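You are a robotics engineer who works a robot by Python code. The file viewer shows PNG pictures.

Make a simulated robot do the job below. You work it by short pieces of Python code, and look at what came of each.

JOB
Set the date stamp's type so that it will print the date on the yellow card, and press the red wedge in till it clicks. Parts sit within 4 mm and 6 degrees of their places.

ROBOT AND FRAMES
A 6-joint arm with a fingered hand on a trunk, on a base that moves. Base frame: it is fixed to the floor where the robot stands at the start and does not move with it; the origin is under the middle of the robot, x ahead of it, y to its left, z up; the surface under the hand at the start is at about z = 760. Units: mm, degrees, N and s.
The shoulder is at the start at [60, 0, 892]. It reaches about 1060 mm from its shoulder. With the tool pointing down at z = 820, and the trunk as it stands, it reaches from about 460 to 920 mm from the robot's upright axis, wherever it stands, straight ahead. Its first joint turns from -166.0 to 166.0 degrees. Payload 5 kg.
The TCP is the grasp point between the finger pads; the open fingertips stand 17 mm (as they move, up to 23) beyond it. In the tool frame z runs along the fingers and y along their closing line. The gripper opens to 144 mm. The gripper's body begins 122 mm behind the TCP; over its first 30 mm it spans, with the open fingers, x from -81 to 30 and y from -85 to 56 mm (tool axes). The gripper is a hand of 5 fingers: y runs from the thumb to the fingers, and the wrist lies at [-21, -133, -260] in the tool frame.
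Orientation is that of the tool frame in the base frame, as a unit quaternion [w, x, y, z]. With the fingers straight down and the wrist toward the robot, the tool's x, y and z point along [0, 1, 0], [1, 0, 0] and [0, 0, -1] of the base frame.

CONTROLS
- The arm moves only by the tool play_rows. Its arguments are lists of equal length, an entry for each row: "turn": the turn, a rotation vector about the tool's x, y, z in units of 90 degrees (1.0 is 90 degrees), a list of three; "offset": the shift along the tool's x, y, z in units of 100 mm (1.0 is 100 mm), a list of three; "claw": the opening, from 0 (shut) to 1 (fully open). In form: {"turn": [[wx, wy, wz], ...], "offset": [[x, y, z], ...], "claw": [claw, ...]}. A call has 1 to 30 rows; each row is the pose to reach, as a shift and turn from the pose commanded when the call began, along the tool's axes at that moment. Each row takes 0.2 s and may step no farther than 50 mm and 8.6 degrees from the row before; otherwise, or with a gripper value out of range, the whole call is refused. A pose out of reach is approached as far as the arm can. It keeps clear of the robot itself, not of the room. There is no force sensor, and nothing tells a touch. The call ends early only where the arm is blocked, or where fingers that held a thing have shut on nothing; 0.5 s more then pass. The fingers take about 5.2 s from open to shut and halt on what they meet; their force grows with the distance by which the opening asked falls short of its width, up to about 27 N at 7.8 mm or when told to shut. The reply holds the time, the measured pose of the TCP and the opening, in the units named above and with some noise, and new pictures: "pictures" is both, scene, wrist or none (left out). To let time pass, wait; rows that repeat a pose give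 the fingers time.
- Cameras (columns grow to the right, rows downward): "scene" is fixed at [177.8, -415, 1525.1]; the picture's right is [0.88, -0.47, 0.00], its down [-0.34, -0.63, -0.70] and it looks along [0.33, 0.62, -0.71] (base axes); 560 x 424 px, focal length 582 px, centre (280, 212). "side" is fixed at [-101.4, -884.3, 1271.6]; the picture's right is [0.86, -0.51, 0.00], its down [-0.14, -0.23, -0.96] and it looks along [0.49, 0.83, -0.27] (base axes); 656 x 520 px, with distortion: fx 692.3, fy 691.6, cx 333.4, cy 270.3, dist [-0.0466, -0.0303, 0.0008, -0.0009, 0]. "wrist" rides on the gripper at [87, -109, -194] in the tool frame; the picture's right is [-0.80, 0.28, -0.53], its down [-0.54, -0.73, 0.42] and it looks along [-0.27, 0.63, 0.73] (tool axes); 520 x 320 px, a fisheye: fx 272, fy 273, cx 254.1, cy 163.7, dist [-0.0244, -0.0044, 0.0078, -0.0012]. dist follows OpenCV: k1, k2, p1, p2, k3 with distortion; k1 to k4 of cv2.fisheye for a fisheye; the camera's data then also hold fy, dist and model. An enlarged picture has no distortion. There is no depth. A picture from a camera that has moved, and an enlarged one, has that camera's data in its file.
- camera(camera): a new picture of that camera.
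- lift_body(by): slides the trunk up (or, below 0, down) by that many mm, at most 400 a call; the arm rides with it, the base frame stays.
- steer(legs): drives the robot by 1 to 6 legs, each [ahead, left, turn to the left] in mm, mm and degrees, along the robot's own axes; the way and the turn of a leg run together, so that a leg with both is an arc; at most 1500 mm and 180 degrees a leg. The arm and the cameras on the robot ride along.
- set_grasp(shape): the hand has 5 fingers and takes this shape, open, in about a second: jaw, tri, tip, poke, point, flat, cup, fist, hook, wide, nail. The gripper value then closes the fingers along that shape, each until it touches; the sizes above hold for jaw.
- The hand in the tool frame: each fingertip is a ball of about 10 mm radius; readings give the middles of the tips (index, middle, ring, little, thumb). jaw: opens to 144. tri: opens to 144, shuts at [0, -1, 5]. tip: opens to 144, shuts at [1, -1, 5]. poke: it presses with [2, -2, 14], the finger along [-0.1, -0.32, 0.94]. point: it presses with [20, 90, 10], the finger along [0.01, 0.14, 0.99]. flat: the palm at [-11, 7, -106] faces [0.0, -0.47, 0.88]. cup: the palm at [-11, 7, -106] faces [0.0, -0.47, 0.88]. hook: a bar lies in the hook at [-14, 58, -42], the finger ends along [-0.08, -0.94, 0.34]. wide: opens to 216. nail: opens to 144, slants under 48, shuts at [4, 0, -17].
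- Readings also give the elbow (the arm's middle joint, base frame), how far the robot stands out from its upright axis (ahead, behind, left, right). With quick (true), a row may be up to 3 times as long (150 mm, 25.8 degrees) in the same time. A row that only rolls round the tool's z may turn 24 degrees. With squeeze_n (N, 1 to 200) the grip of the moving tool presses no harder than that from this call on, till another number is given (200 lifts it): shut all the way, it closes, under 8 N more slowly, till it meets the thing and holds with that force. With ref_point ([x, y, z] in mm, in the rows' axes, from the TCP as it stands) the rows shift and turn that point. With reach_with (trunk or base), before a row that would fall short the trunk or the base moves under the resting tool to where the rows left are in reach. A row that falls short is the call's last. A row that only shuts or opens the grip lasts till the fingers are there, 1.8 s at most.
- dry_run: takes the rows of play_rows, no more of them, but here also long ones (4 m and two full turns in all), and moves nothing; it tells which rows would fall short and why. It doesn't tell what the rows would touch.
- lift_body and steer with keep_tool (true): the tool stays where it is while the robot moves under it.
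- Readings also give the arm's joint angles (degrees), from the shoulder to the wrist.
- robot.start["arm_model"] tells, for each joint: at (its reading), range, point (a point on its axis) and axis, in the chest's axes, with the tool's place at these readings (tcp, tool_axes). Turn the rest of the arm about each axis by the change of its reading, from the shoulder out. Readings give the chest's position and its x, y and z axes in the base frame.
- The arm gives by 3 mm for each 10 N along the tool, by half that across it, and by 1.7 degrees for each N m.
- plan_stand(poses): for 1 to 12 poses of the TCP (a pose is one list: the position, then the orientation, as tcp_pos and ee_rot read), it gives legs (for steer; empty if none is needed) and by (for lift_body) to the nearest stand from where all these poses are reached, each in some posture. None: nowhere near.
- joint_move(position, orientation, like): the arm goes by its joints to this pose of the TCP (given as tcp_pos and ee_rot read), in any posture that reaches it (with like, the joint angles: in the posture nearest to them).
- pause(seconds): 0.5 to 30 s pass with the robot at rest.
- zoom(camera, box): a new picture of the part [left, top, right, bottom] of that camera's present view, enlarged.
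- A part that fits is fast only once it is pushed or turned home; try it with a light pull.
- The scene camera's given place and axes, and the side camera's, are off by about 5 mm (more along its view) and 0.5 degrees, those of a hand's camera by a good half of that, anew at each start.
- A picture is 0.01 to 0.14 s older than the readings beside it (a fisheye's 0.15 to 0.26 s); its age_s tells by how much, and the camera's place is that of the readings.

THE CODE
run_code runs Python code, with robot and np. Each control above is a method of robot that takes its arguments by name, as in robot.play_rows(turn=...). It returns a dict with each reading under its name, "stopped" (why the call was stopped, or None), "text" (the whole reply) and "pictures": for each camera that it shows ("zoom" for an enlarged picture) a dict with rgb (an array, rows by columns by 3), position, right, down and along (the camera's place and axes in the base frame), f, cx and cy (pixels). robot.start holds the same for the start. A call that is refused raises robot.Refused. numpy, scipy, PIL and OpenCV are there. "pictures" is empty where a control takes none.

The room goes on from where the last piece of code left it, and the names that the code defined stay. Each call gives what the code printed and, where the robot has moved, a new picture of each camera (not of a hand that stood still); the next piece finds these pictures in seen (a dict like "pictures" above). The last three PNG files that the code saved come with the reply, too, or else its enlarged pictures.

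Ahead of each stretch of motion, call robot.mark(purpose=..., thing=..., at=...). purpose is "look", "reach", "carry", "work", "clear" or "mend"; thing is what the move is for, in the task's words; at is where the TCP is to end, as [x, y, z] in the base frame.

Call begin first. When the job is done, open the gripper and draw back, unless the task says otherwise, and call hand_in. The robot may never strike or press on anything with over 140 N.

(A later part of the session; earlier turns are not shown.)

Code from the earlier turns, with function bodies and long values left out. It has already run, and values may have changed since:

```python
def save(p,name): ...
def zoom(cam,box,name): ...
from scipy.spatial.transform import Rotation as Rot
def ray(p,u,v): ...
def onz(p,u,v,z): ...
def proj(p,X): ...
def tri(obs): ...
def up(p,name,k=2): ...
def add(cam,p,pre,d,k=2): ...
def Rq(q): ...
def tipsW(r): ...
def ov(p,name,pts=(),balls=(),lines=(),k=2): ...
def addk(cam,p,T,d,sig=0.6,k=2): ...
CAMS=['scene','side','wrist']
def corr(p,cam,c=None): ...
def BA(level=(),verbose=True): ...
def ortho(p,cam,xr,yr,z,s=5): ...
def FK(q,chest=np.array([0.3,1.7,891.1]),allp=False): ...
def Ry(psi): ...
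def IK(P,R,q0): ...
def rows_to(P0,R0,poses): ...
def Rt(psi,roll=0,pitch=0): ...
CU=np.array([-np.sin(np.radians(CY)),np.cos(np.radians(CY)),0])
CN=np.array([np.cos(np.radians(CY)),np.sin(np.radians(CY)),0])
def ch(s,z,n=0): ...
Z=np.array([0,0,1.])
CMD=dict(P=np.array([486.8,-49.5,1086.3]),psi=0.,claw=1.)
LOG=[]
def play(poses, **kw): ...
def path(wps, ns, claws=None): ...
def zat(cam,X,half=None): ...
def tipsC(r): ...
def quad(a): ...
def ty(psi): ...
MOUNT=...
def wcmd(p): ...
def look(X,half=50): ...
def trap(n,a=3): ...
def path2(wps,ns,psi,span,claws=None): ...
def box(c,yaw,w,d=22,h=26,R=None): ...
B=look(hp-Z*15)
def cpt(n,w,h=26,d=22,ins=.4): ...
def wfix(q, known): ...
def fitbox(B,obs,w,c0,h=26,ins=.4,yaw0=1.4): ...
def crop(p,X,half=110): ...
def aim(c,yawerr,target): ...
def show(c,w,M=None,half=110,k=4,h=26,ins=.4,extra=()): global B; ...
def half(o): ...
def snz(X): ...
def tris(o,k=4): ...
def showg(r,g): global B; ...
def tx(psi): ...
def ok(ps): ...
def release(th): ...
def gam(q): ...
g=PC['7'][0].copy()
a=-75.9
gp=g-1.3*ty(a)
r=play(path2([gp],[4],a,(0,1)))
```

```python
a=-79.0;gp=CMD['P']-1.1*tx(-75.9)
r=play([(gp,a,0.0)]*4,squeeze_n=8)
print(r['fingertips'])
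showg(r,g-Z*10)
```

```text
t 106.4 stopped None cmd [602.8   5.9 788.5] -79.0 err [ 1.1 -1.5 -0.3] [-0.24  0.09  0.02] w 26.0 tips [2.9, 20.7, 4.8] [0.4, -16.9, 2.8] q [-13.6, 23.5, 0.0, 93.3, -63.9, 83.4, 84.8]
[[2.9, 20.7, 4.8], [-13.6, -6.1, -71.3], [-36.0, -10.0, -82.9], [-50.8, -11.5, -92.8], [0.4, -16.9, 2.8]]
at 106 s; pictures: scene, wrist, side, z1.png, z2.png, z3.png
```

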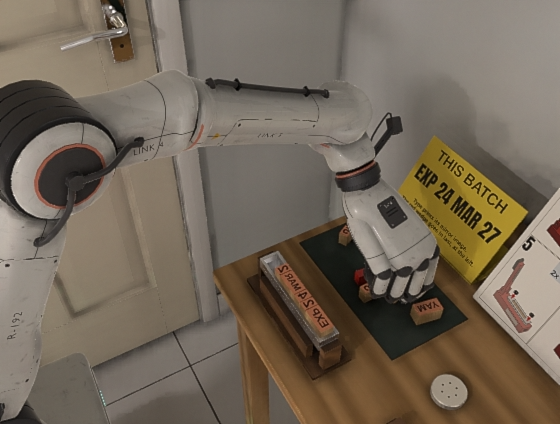

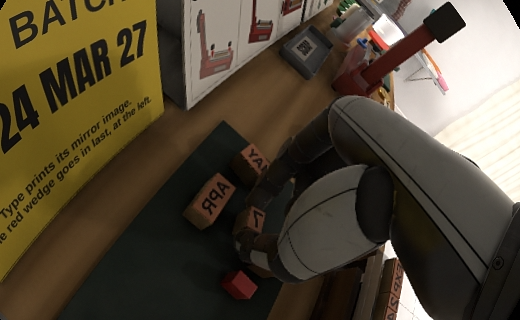

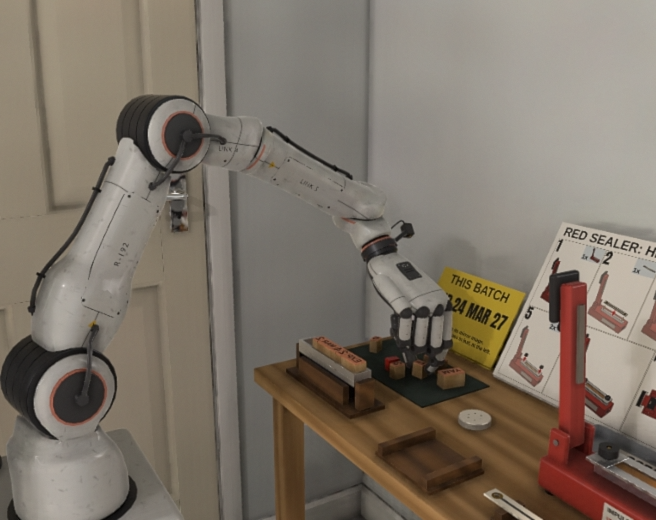

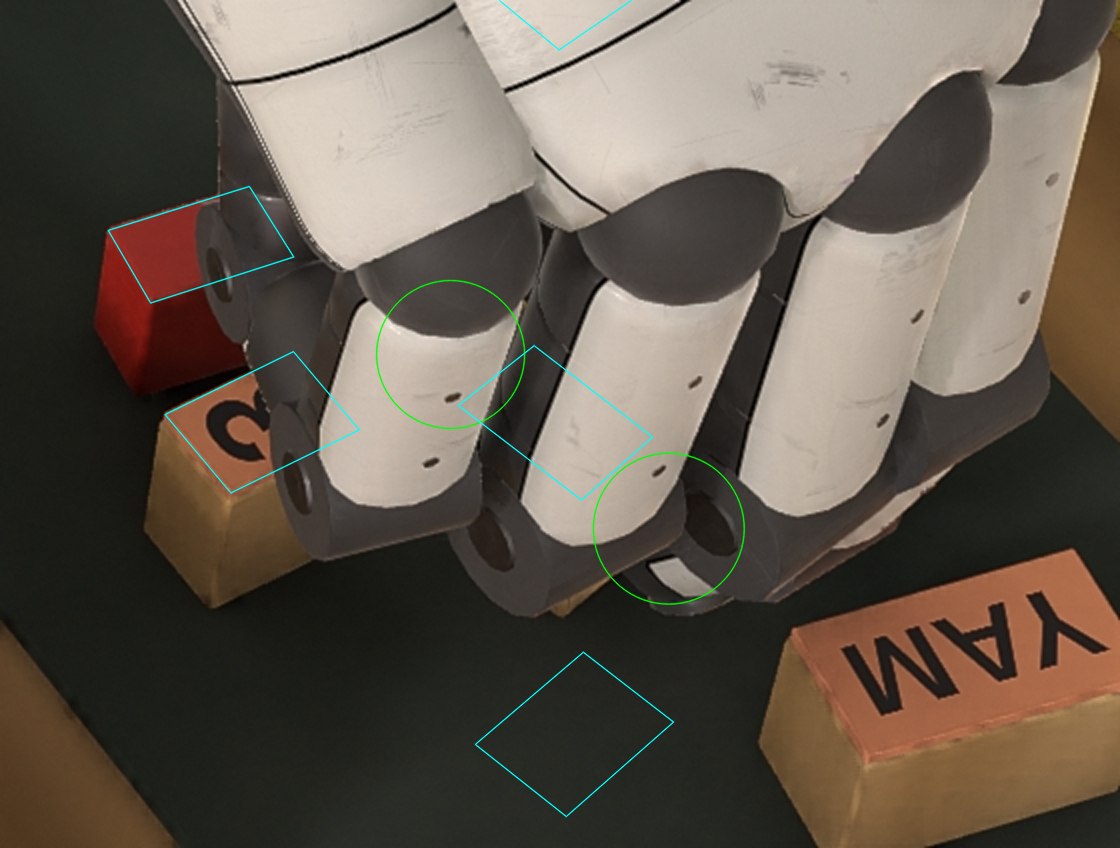

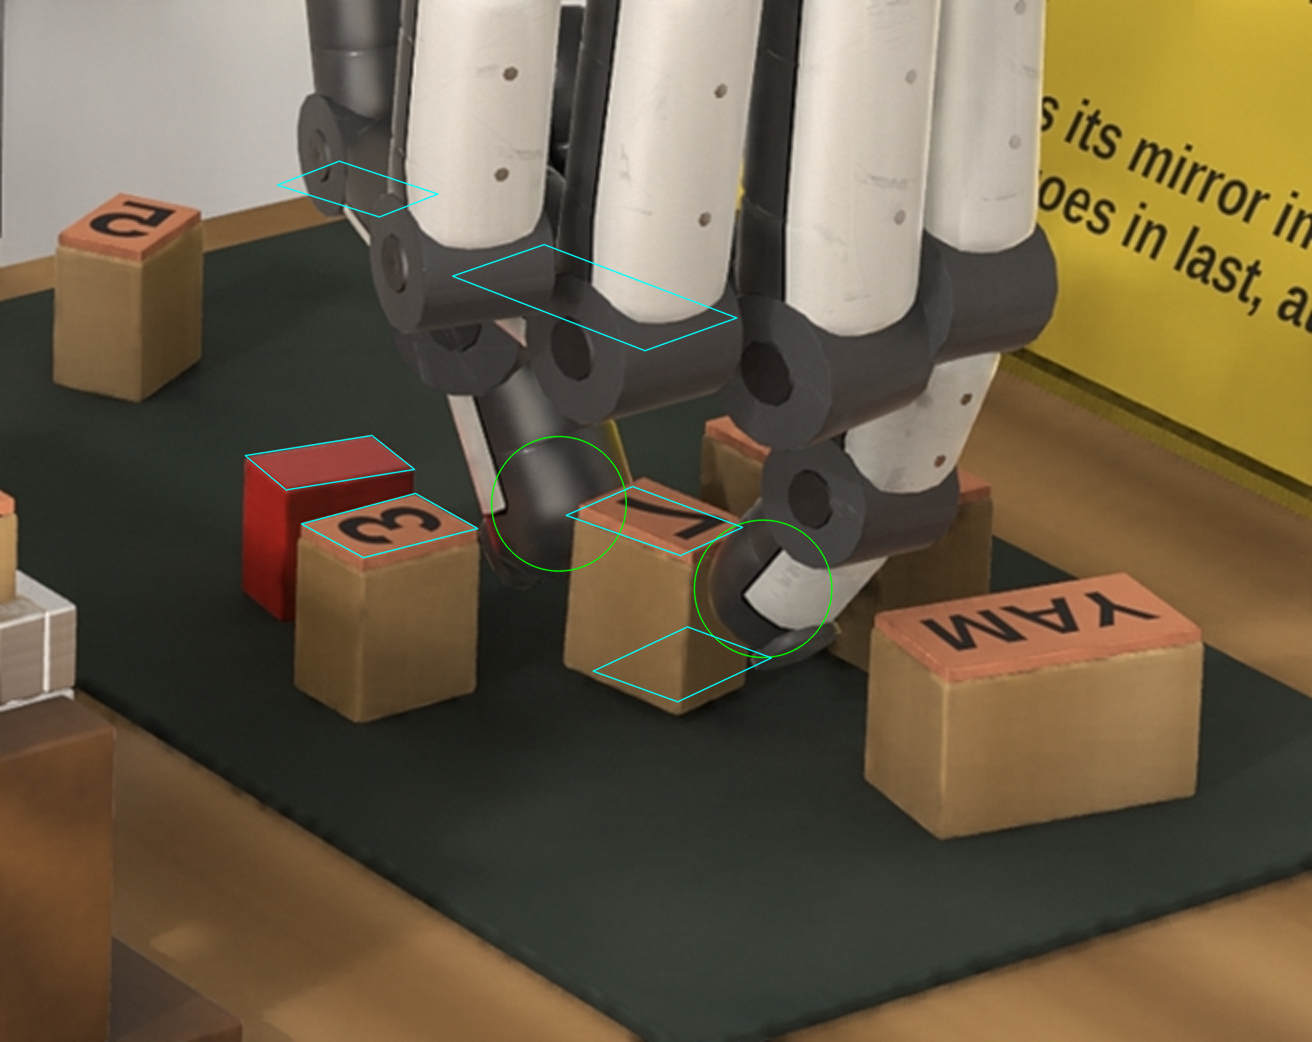

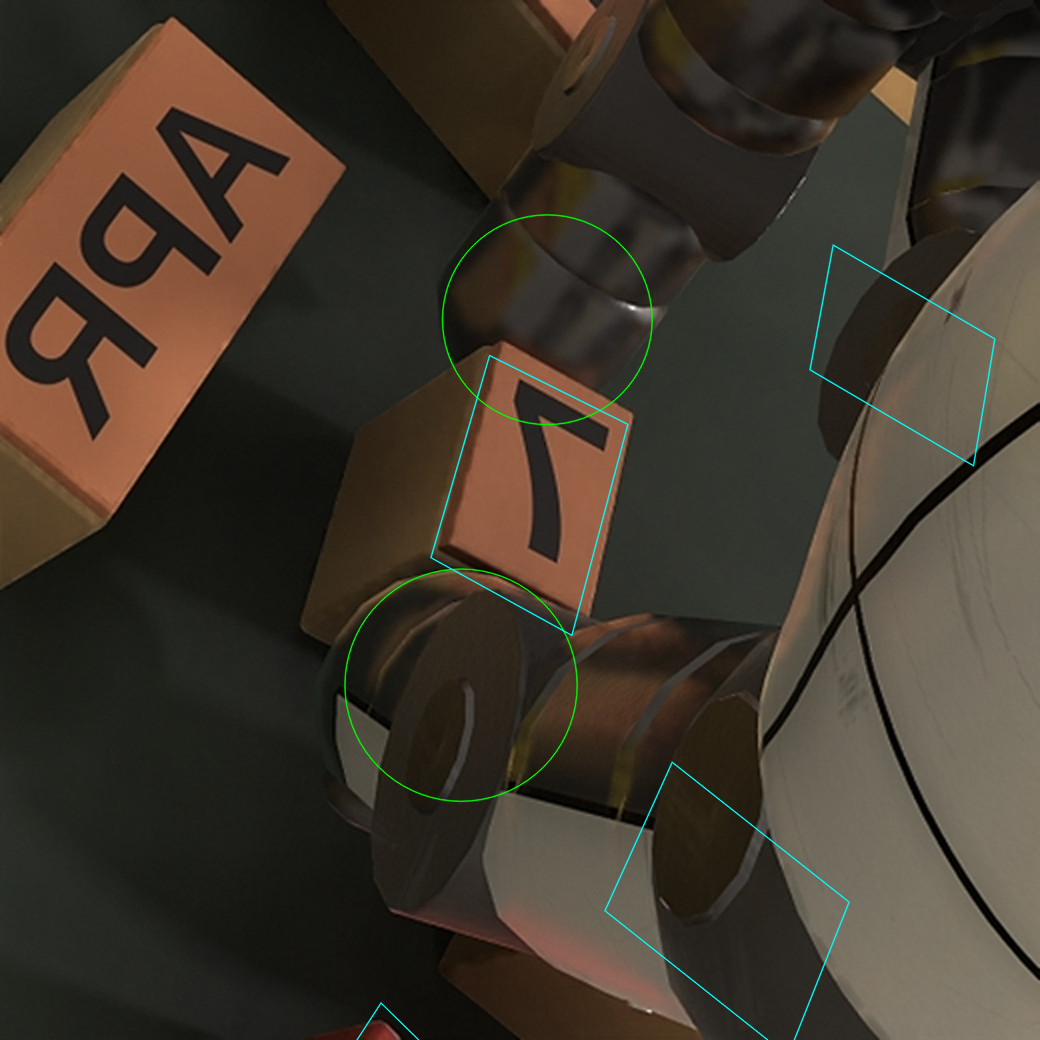

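```python
hp=ch(59.5,854,-0.5)
robot.mark(purpose='carry',thing='type 7',at=list(ch(56.7,840)))
r=play(ok(path2([gp+Z*5,gp+[-2,0,42],(gp+hp)/2*[1,1,0]+Z*872,ch(61,874,4),hp],[2,5,10,16,20],-0.5,(4,17))))
print(r['fingertips'])
tg=ch(60,855,0);show(tg,15.8)
```

```text
t 110.7 stopped None cmd [446.8 102.3 854. ] -0.5 err [ 0.3 -0.5  0.9] [-0.08 -0.08 -0.15] w 24.4 tips [0.6, 21.2, 4.7] [-3.3, -16.8, 2.9] q [-15.1, -19.4, 0.0, 132.3, -27.5, 37.5, 18.2]
[[0.6, 21.2, 4.7], [-11.5, -2.7, -84.6], [-36.2, -6.8, -93.0], [-52.8, -8.0, -100.6], [-3.3, -16.8, 2.9]]
at 111 s; pictures: scene, wrist, side, z1.png, z2.png, z3.png
```

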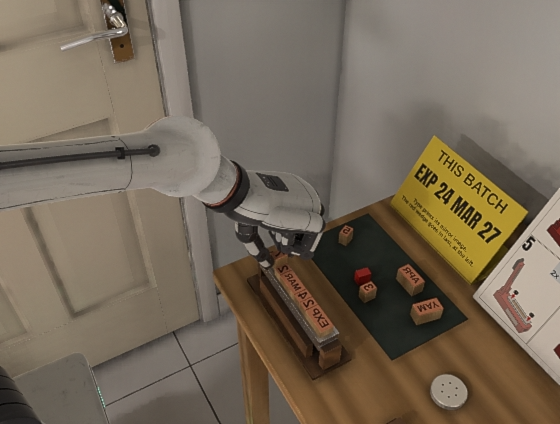

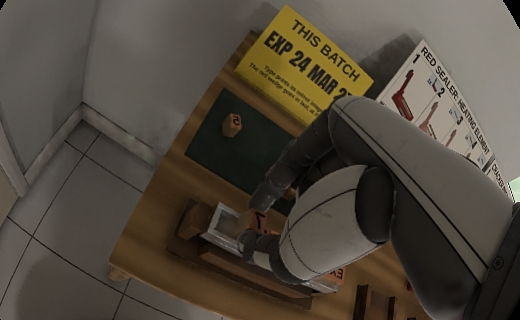

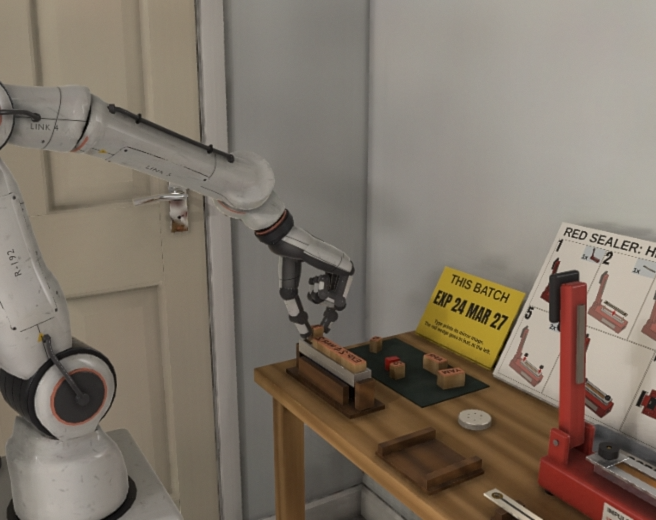

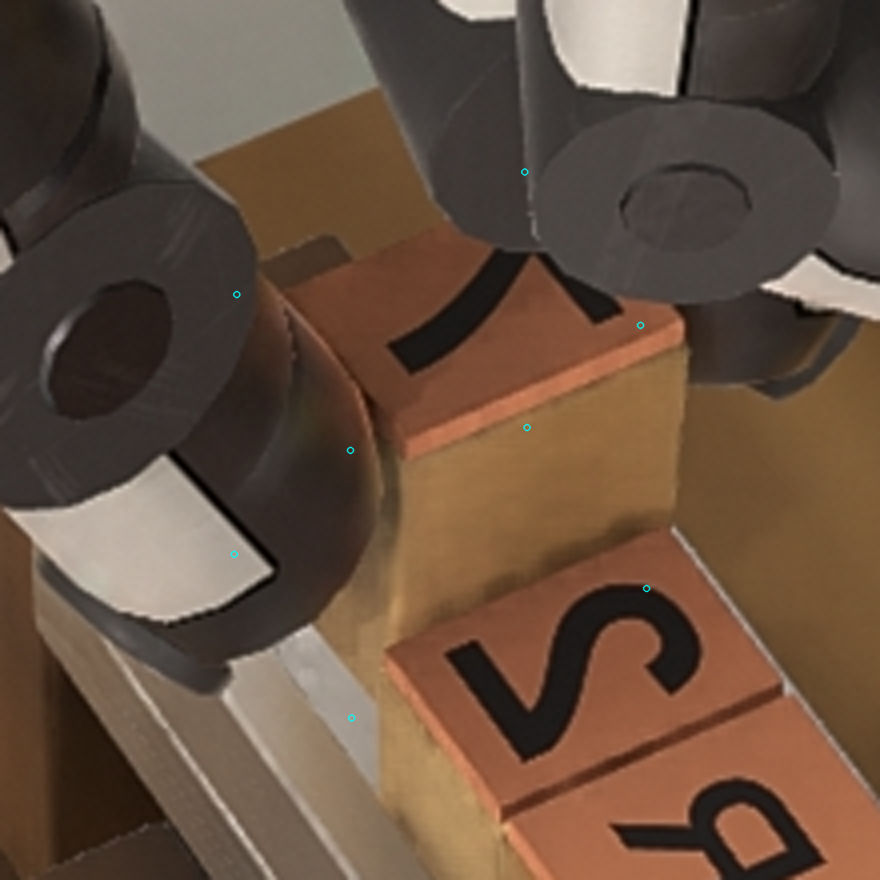

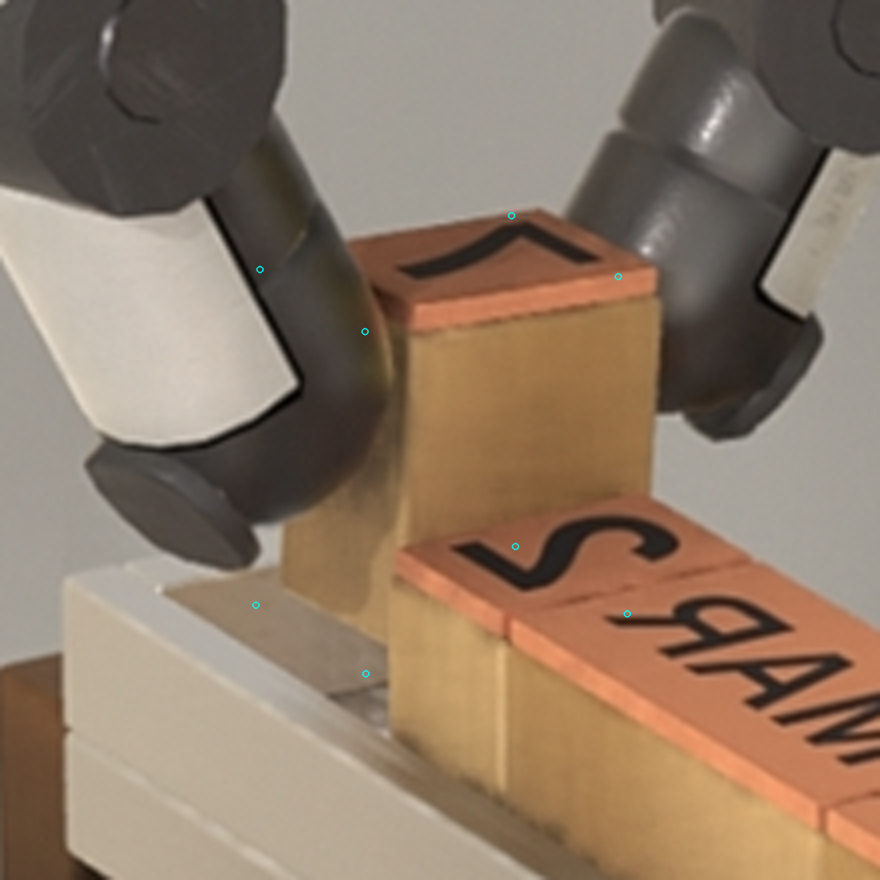

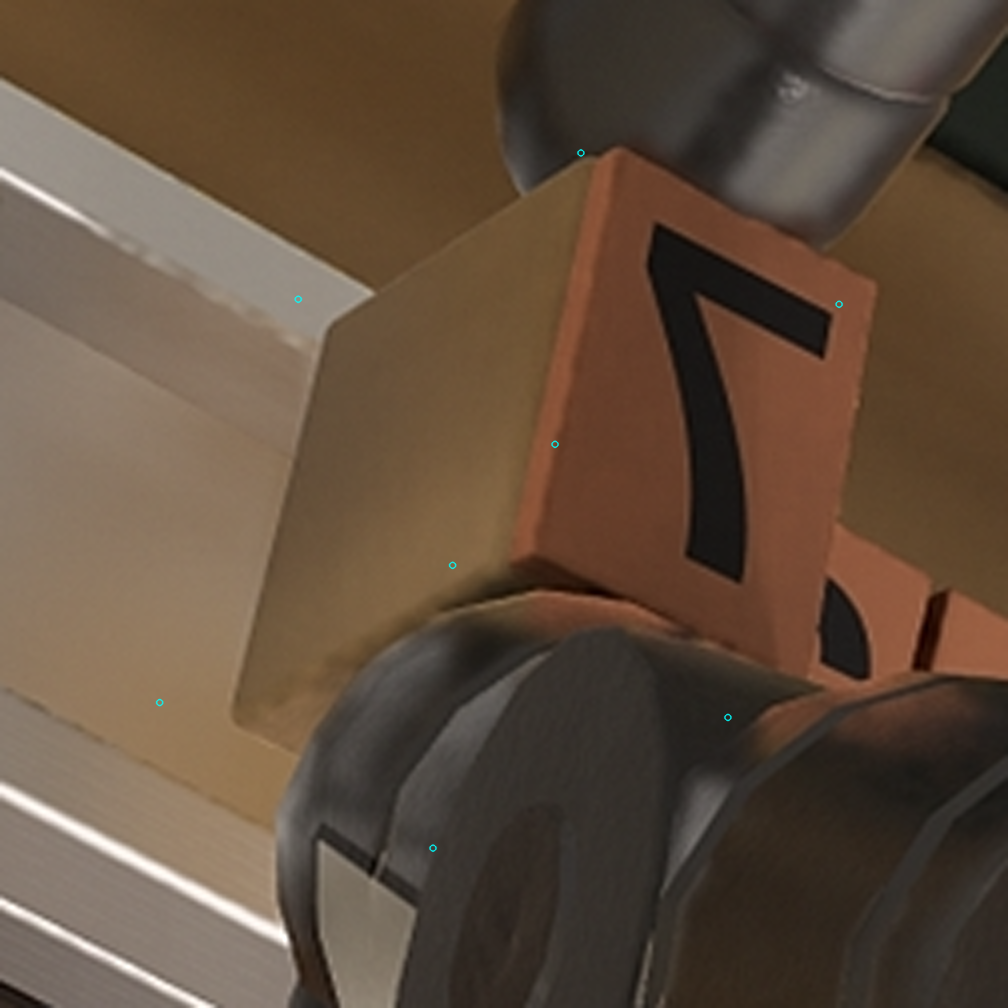

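```python
obs=half(dict(scene=dict(B=(408,441),L=(285,294),R=(684,320)),side=dict(T=(541,208),R=(655,267),B=(413,305),Lb=(282,586))))
c,M=fitbox(B,obs,15.8,tg)
cw,Mw=fitbox(B,half(dict(wrist=dict(T=(619,146),R=(877,284),L=(534,553),Tb=(331,326),Lb=(230,720)))),15.8,tg)
tris(dict(scene=dict(T=(669,527),L=(386,651)),side=dict(T=(644,492),L=(396,548))))
for i,k in enumerate(CAMS): ov(B[k],f'z{i+1}.png',lines=[box(c,0,15,21.2,R=M)[0],box(c,0,15.8,R=M)[1],quad('C')],k=4)
```

```text
top s,n,z [ 57.61   1.94 856.66] bottom [ 57.31   0.2  830.72] yaw,about n,about s [ 3.1 -0.7  3.8] rms 0.15
top s,n,z [ 56.89   2.8  854.01] bottom [ 56.98   1.   828.07] yaw,about n,about s [2.7 0.2 4. ] rms 0.04
T [ 48.07  10.08 840.  ] [0.1 0.1]
L [ 47.98 -10.73 840.  ] [0.1 0.1]
at 111 s; pictures: z1.png, z2.png, z3.png
```

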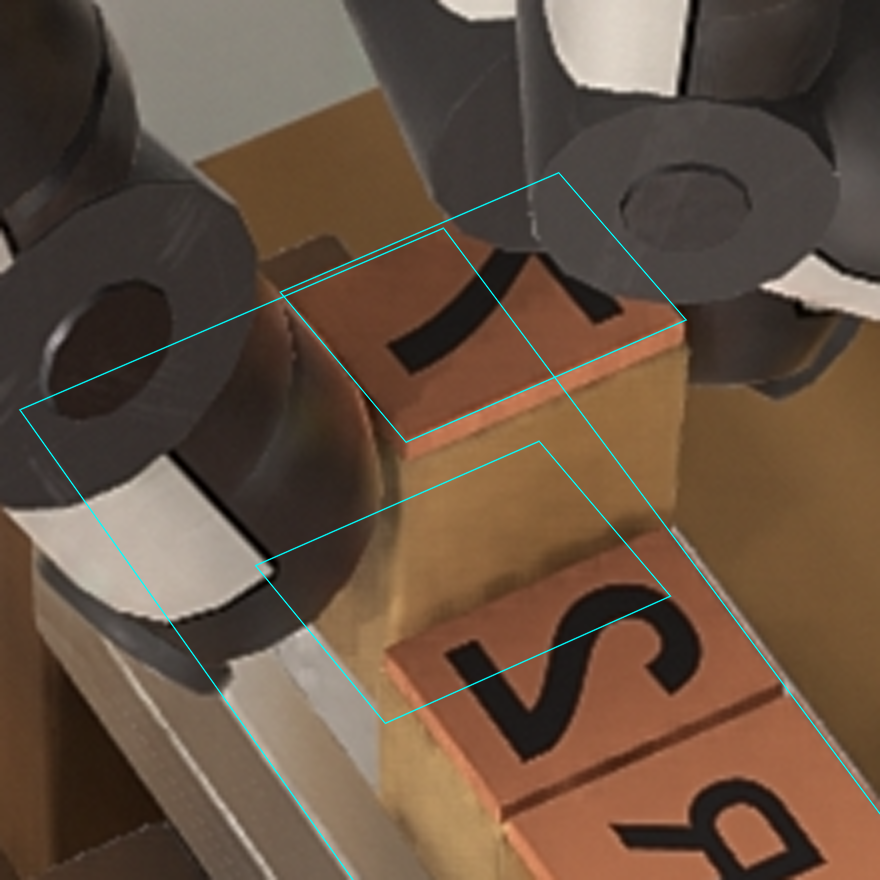

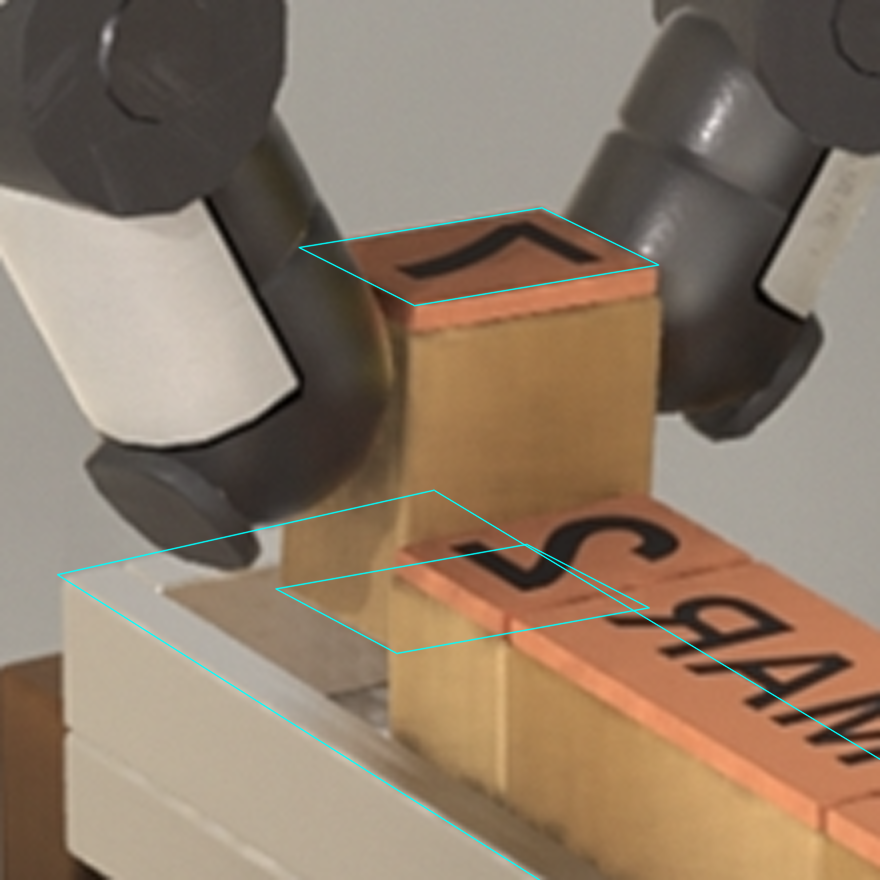

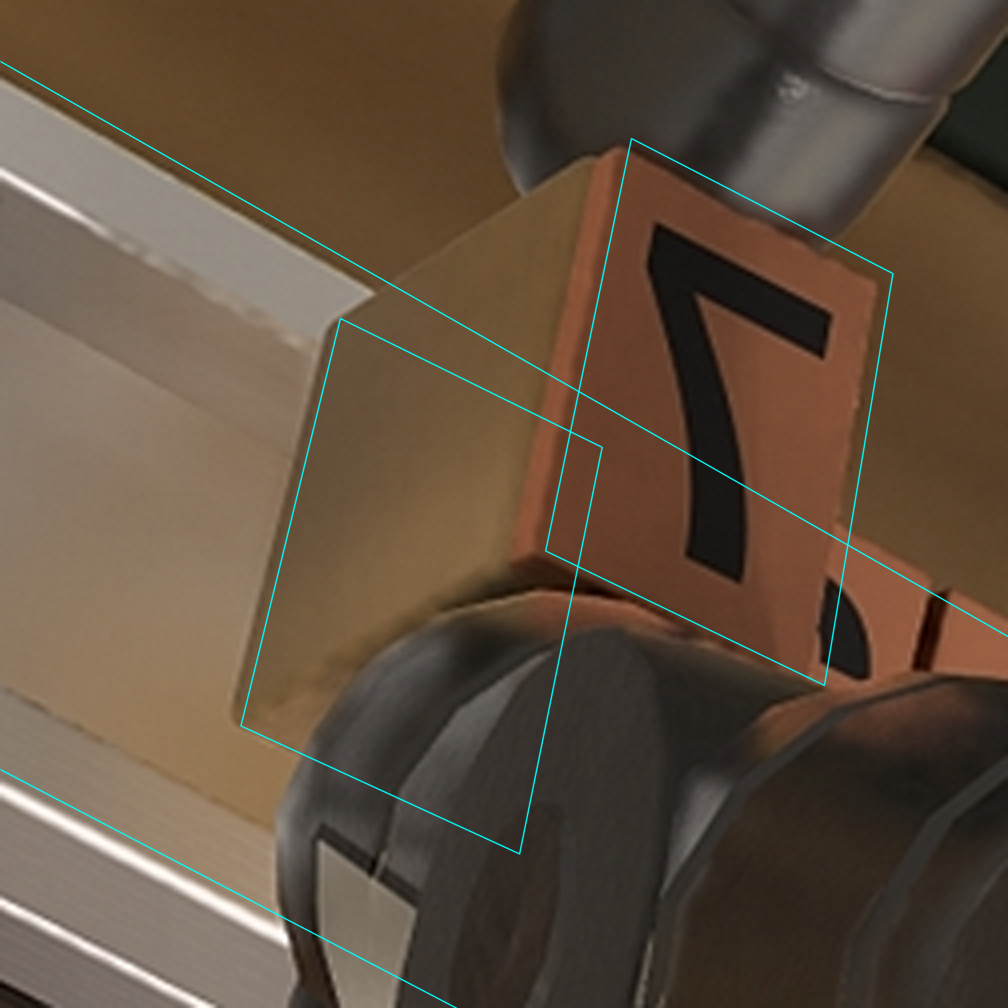

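```python
CMD['tilt']=0.
def RR(psi,tilt): return Rot.from_rotvec(CU*np.radians(tilt)).as_matrix()@Ry(psi)
def play(poses,tilt=None,nt=None,dry=False,**kw):
    n=len(poses);tilt=CMD['tilt'] if tilt is None else tilt
    nt=nt or (0,n)
    tl=np.interp(np.arange(1,n+1),nt,[CMD['tilt'],tilt])
    rows=rows_to(CMD['P'],RR(CMD['psi'],CMD['tilt']),[(np.array(P,float),RR(a,t),c) for (P,a,c),t in zip(poses,tl)])
    if dry:
        t=robot.dry_run(**rows)['text'];assert t.startswith('every'),t
    r=robot.play_rows(**rows,**kw)
    P,a,c=poses[-1];CMD.update(P=np.array(P,float),psi=a,claw=c,tilt=tilt)
    R=Rq(r['ee_rot']);e=Rot.from_matrix(R@RR(a,tilt).T).as_rotvec(degrees=True)
    print('t',r['t'],'stopped',r['stopped'],'cmd',CMD['P'].round(1),a,'err',(np.array(r['tcp_pos'])-CMD['P']).round(1),e.round(2),'w',r['gripper_width'],'tips',r['fingertips'][0],r['fingertips'][1],r['fingertips'][4],'q',r['joint angles'])
    LOG.append((dict(CMD),r))
    return r
def wcmd(p):
    q=dict(p);R=RR(CMD['psi'],CMD['tilt']);q['position']=CMD['P']+R@MOUNT['position']
    for k in ['right','down','along']: q[k]=R@MOUNT[k]
    return q
def tipsC(r): return CMD['P']+np.array(r['fingertips'])@RR(CMD['psi'],CMD['tilt']).T
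def aim2(c,psi,tilt,target):
    loc=RR(CMD['psi'],CMD['tilt']).T@(c-CMD['P'])
    return target-RR(psi,tilt)@loc
a=CMD['psi']-2.9
tg=ch(57.8,853,0.1)
P=aim2(c,a,-3.8,tg)
r=play(path2([P],[3],a,(0,3)),tilt=-3.8,dry=True)
show(tg,15.8)
```

```text
t 112.2 stopped None cmd [445.3 102.5 850.2] -3.4 err [0.3 0.8 1.6] [-0.21 -0.09 -0.09] w 24.4 tips [0.6, 21.2, 4.7] [-11.5, -2.7, -84.6] [-3.3, -16.8, 2.9] q [-17.4, -21.4, 0.0, 135.8, -36.4, 34.3, 31.9]
at 112 s; pictures: scene, wrist, side, z1.png, z2.png, z3.png
```

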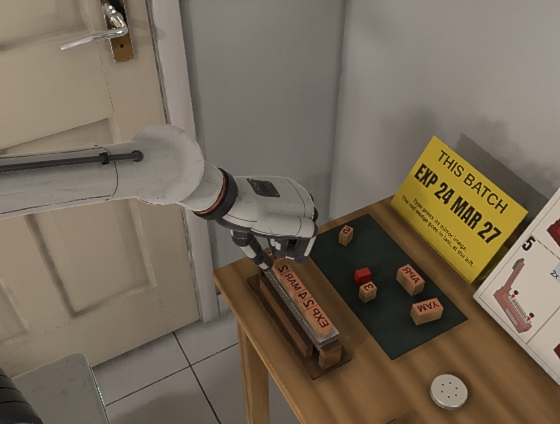

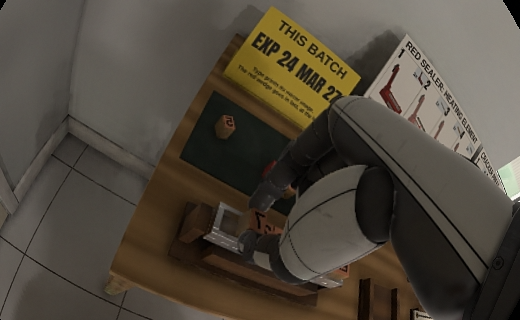

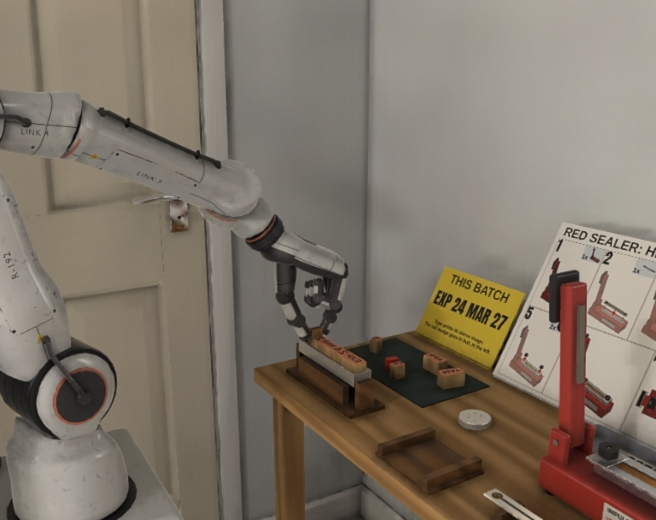

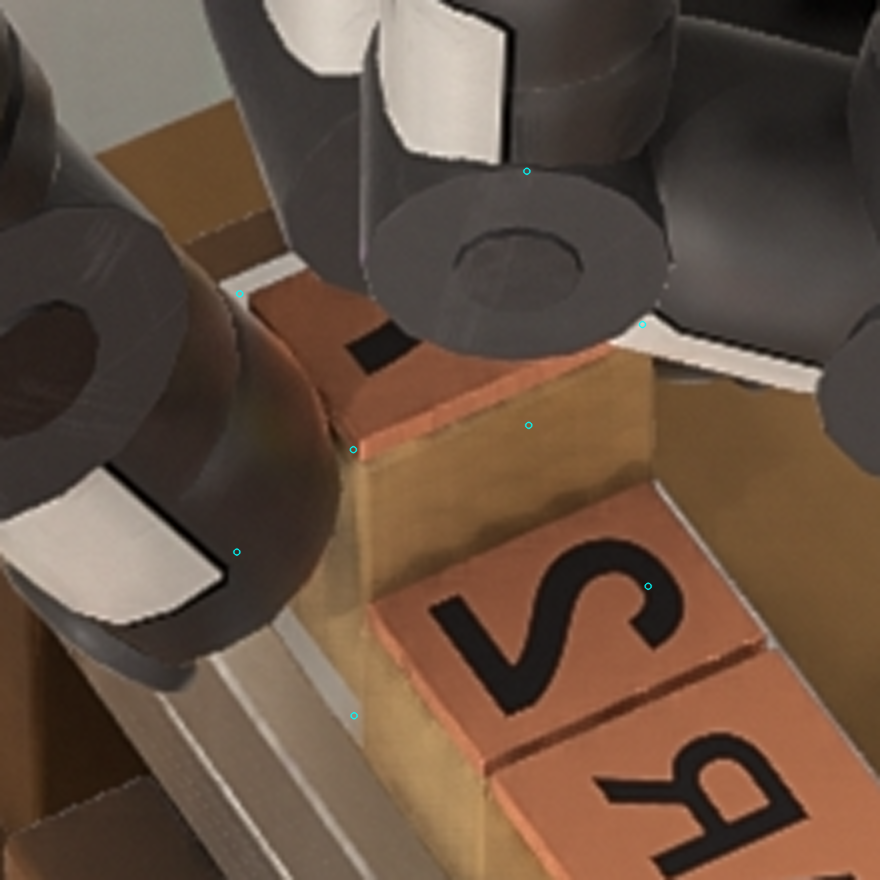

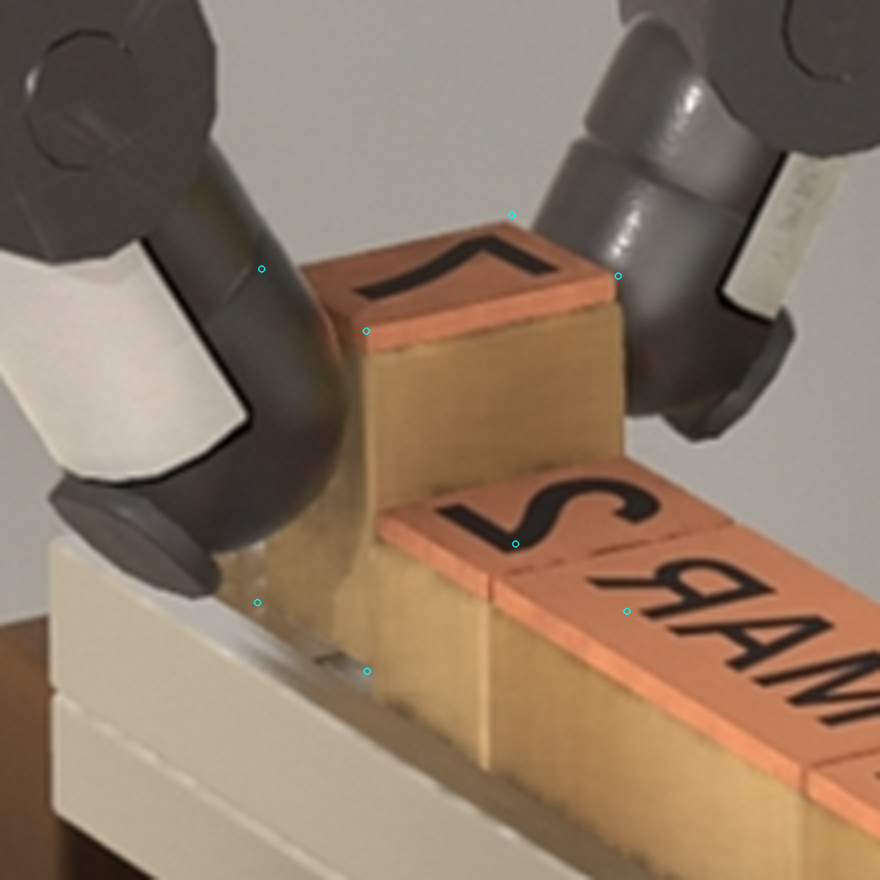

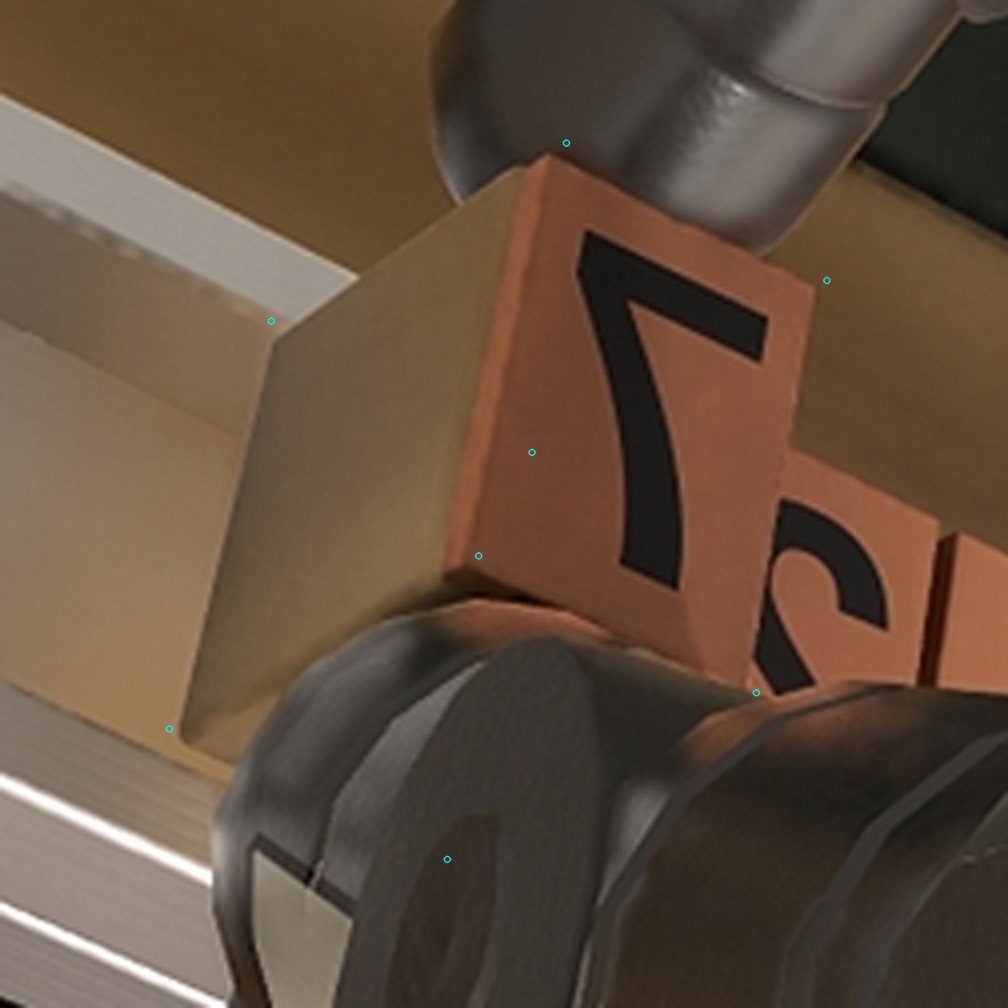

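```python
obs=half(dict(scene=dict(B=(362,443),L=(248,299)),side=dict(T=(506,219),R=(615,278),B=(370,330),Bb=(371,666))))
c,M=fitbox(B,obs,15.8,tg)
s_,n_,z_=snz(c-M[:,2]*20)
assert abs(n_)<1.0
P=CMD['P']+CN*(0.1-n_)*0.8
r=play(path2([P-Z*0.7,P-Z*5],[1,3],CMD['psi'],(0,2)))
tg=ch(s_,c[2]-5,0.1);show(tg,15.8)
```

```text
top s,n,z [ 58.13   0.36 852.76] bottom [ 57.72  -0.2  826.77] yaw,about n,about s [ 1.9 -0.9  1.2] rms 0.22
t 113.2 stopped None cmd [445.4 102.5 845.2] -3.4 err [-0.1 -0.6  1.5] [-0.21 -0.09 -0.09] w 24.4 tips [0.6, 21.2, 4.7] [-11.5, -2.7, -84.6] [-3.3, -16.8, 2.9] q [-17.2, -21.3, 0.0, 136.3, -36.5, 33.5, 32.4]
at 113 s; pictures: scene, wrist, side, z1.png, z2.png, z3.png
```

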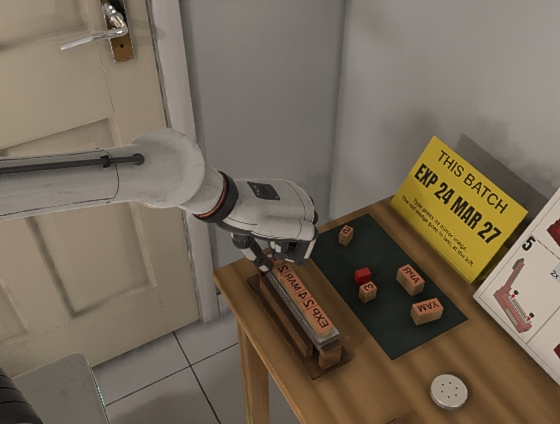

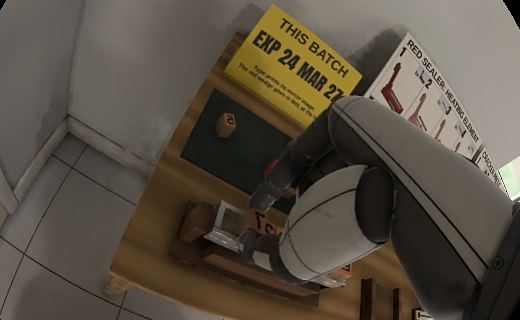

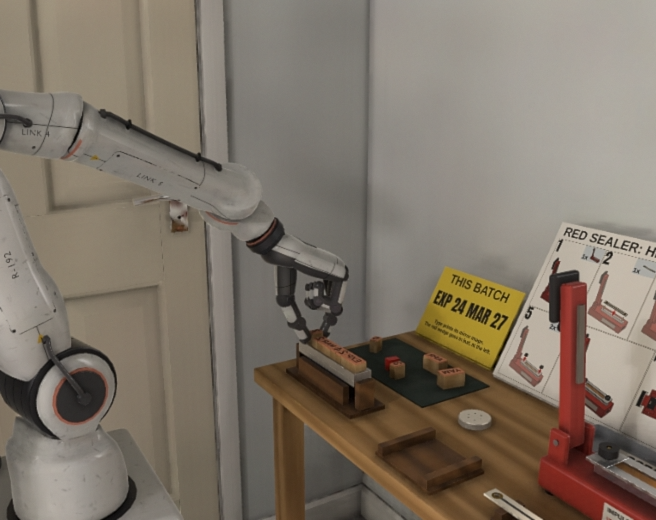

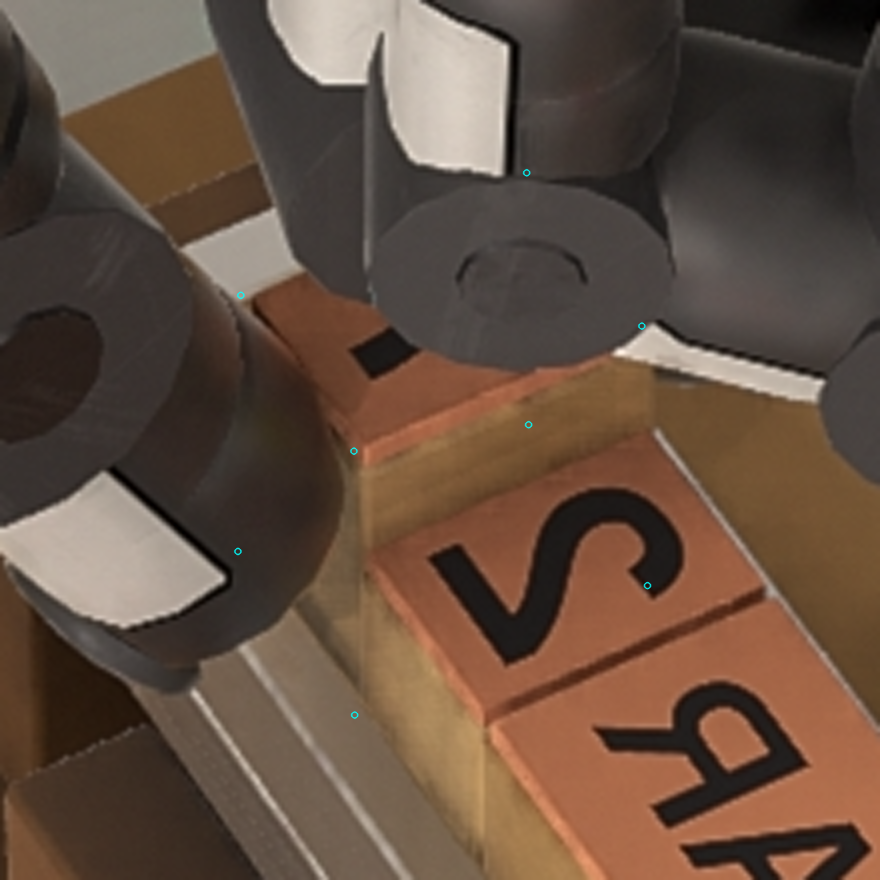

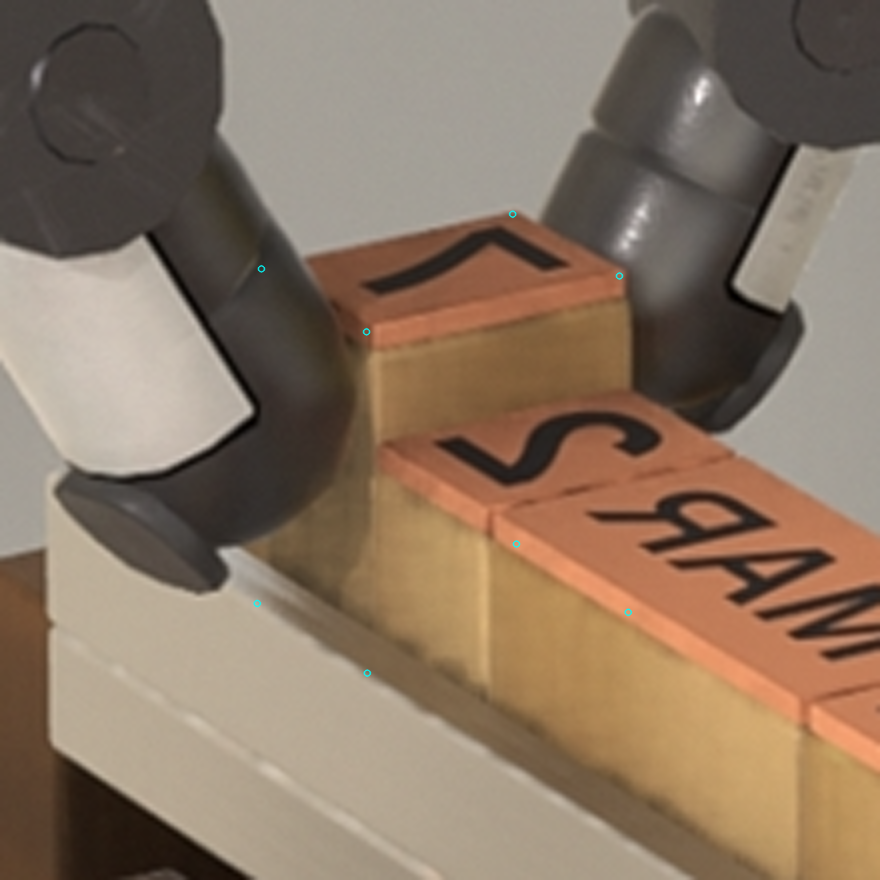

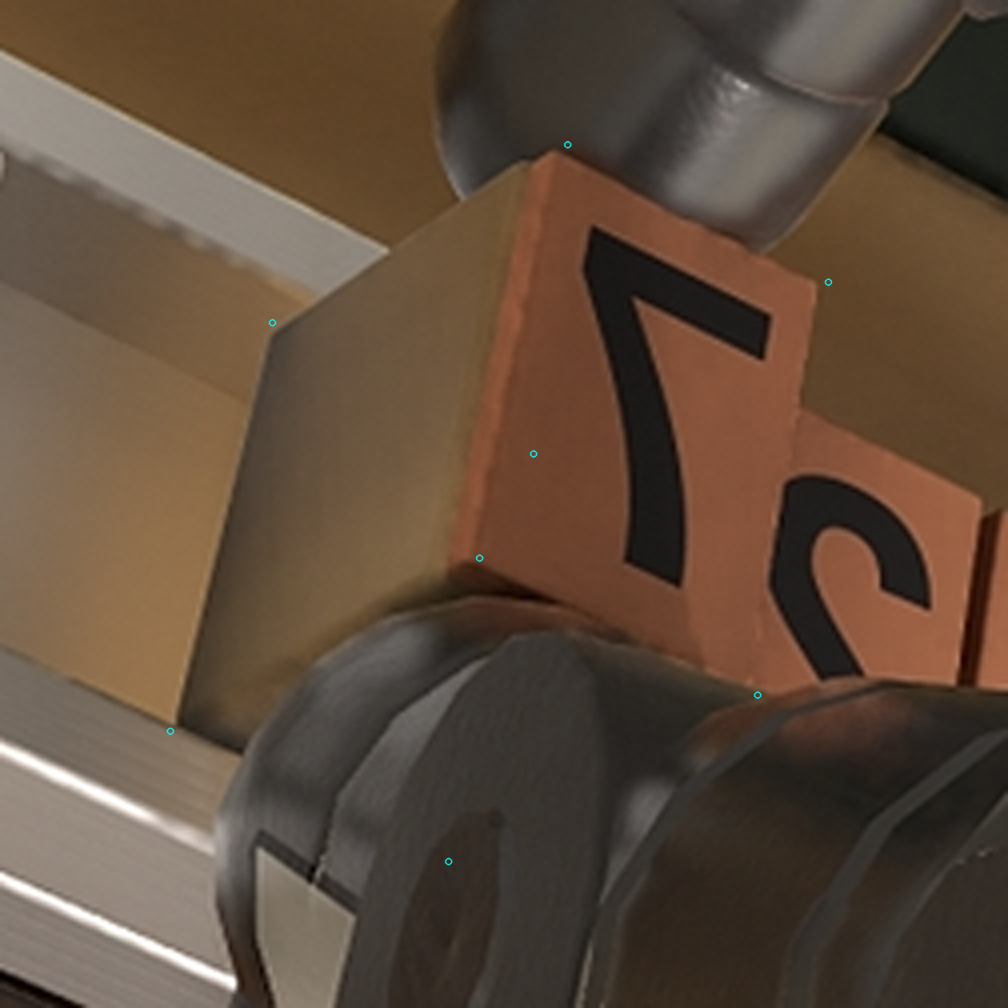

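```python
P=CMD['P']-CN*0.4
r=play(path2([P-Z*6-CU*0.4,P-Z*7.7-CU*1.5],[2,4],CMD['psi']-0.7,(0,2)))
tg=ch(56.5,840,0);show(tg,15.8)
```

```text
t 114.0 stopped None cmd [445.1 101.  837.5] -4.1 err [ 0.2 -1.4  1.4] [-0.32 -0.01  0.2 ] w 24.4 tips [0.6, 21.2, 4.7] [-11.5, -2.7, -84.6] [-3.3, -16.8, 2.9] q [-17.3, -20.8, 0.0, 137.0, -38.0, 32.5, 35.0]
at 114 s; pictures: scene, wrist, side, z1.png, z2.png, z3.png
```

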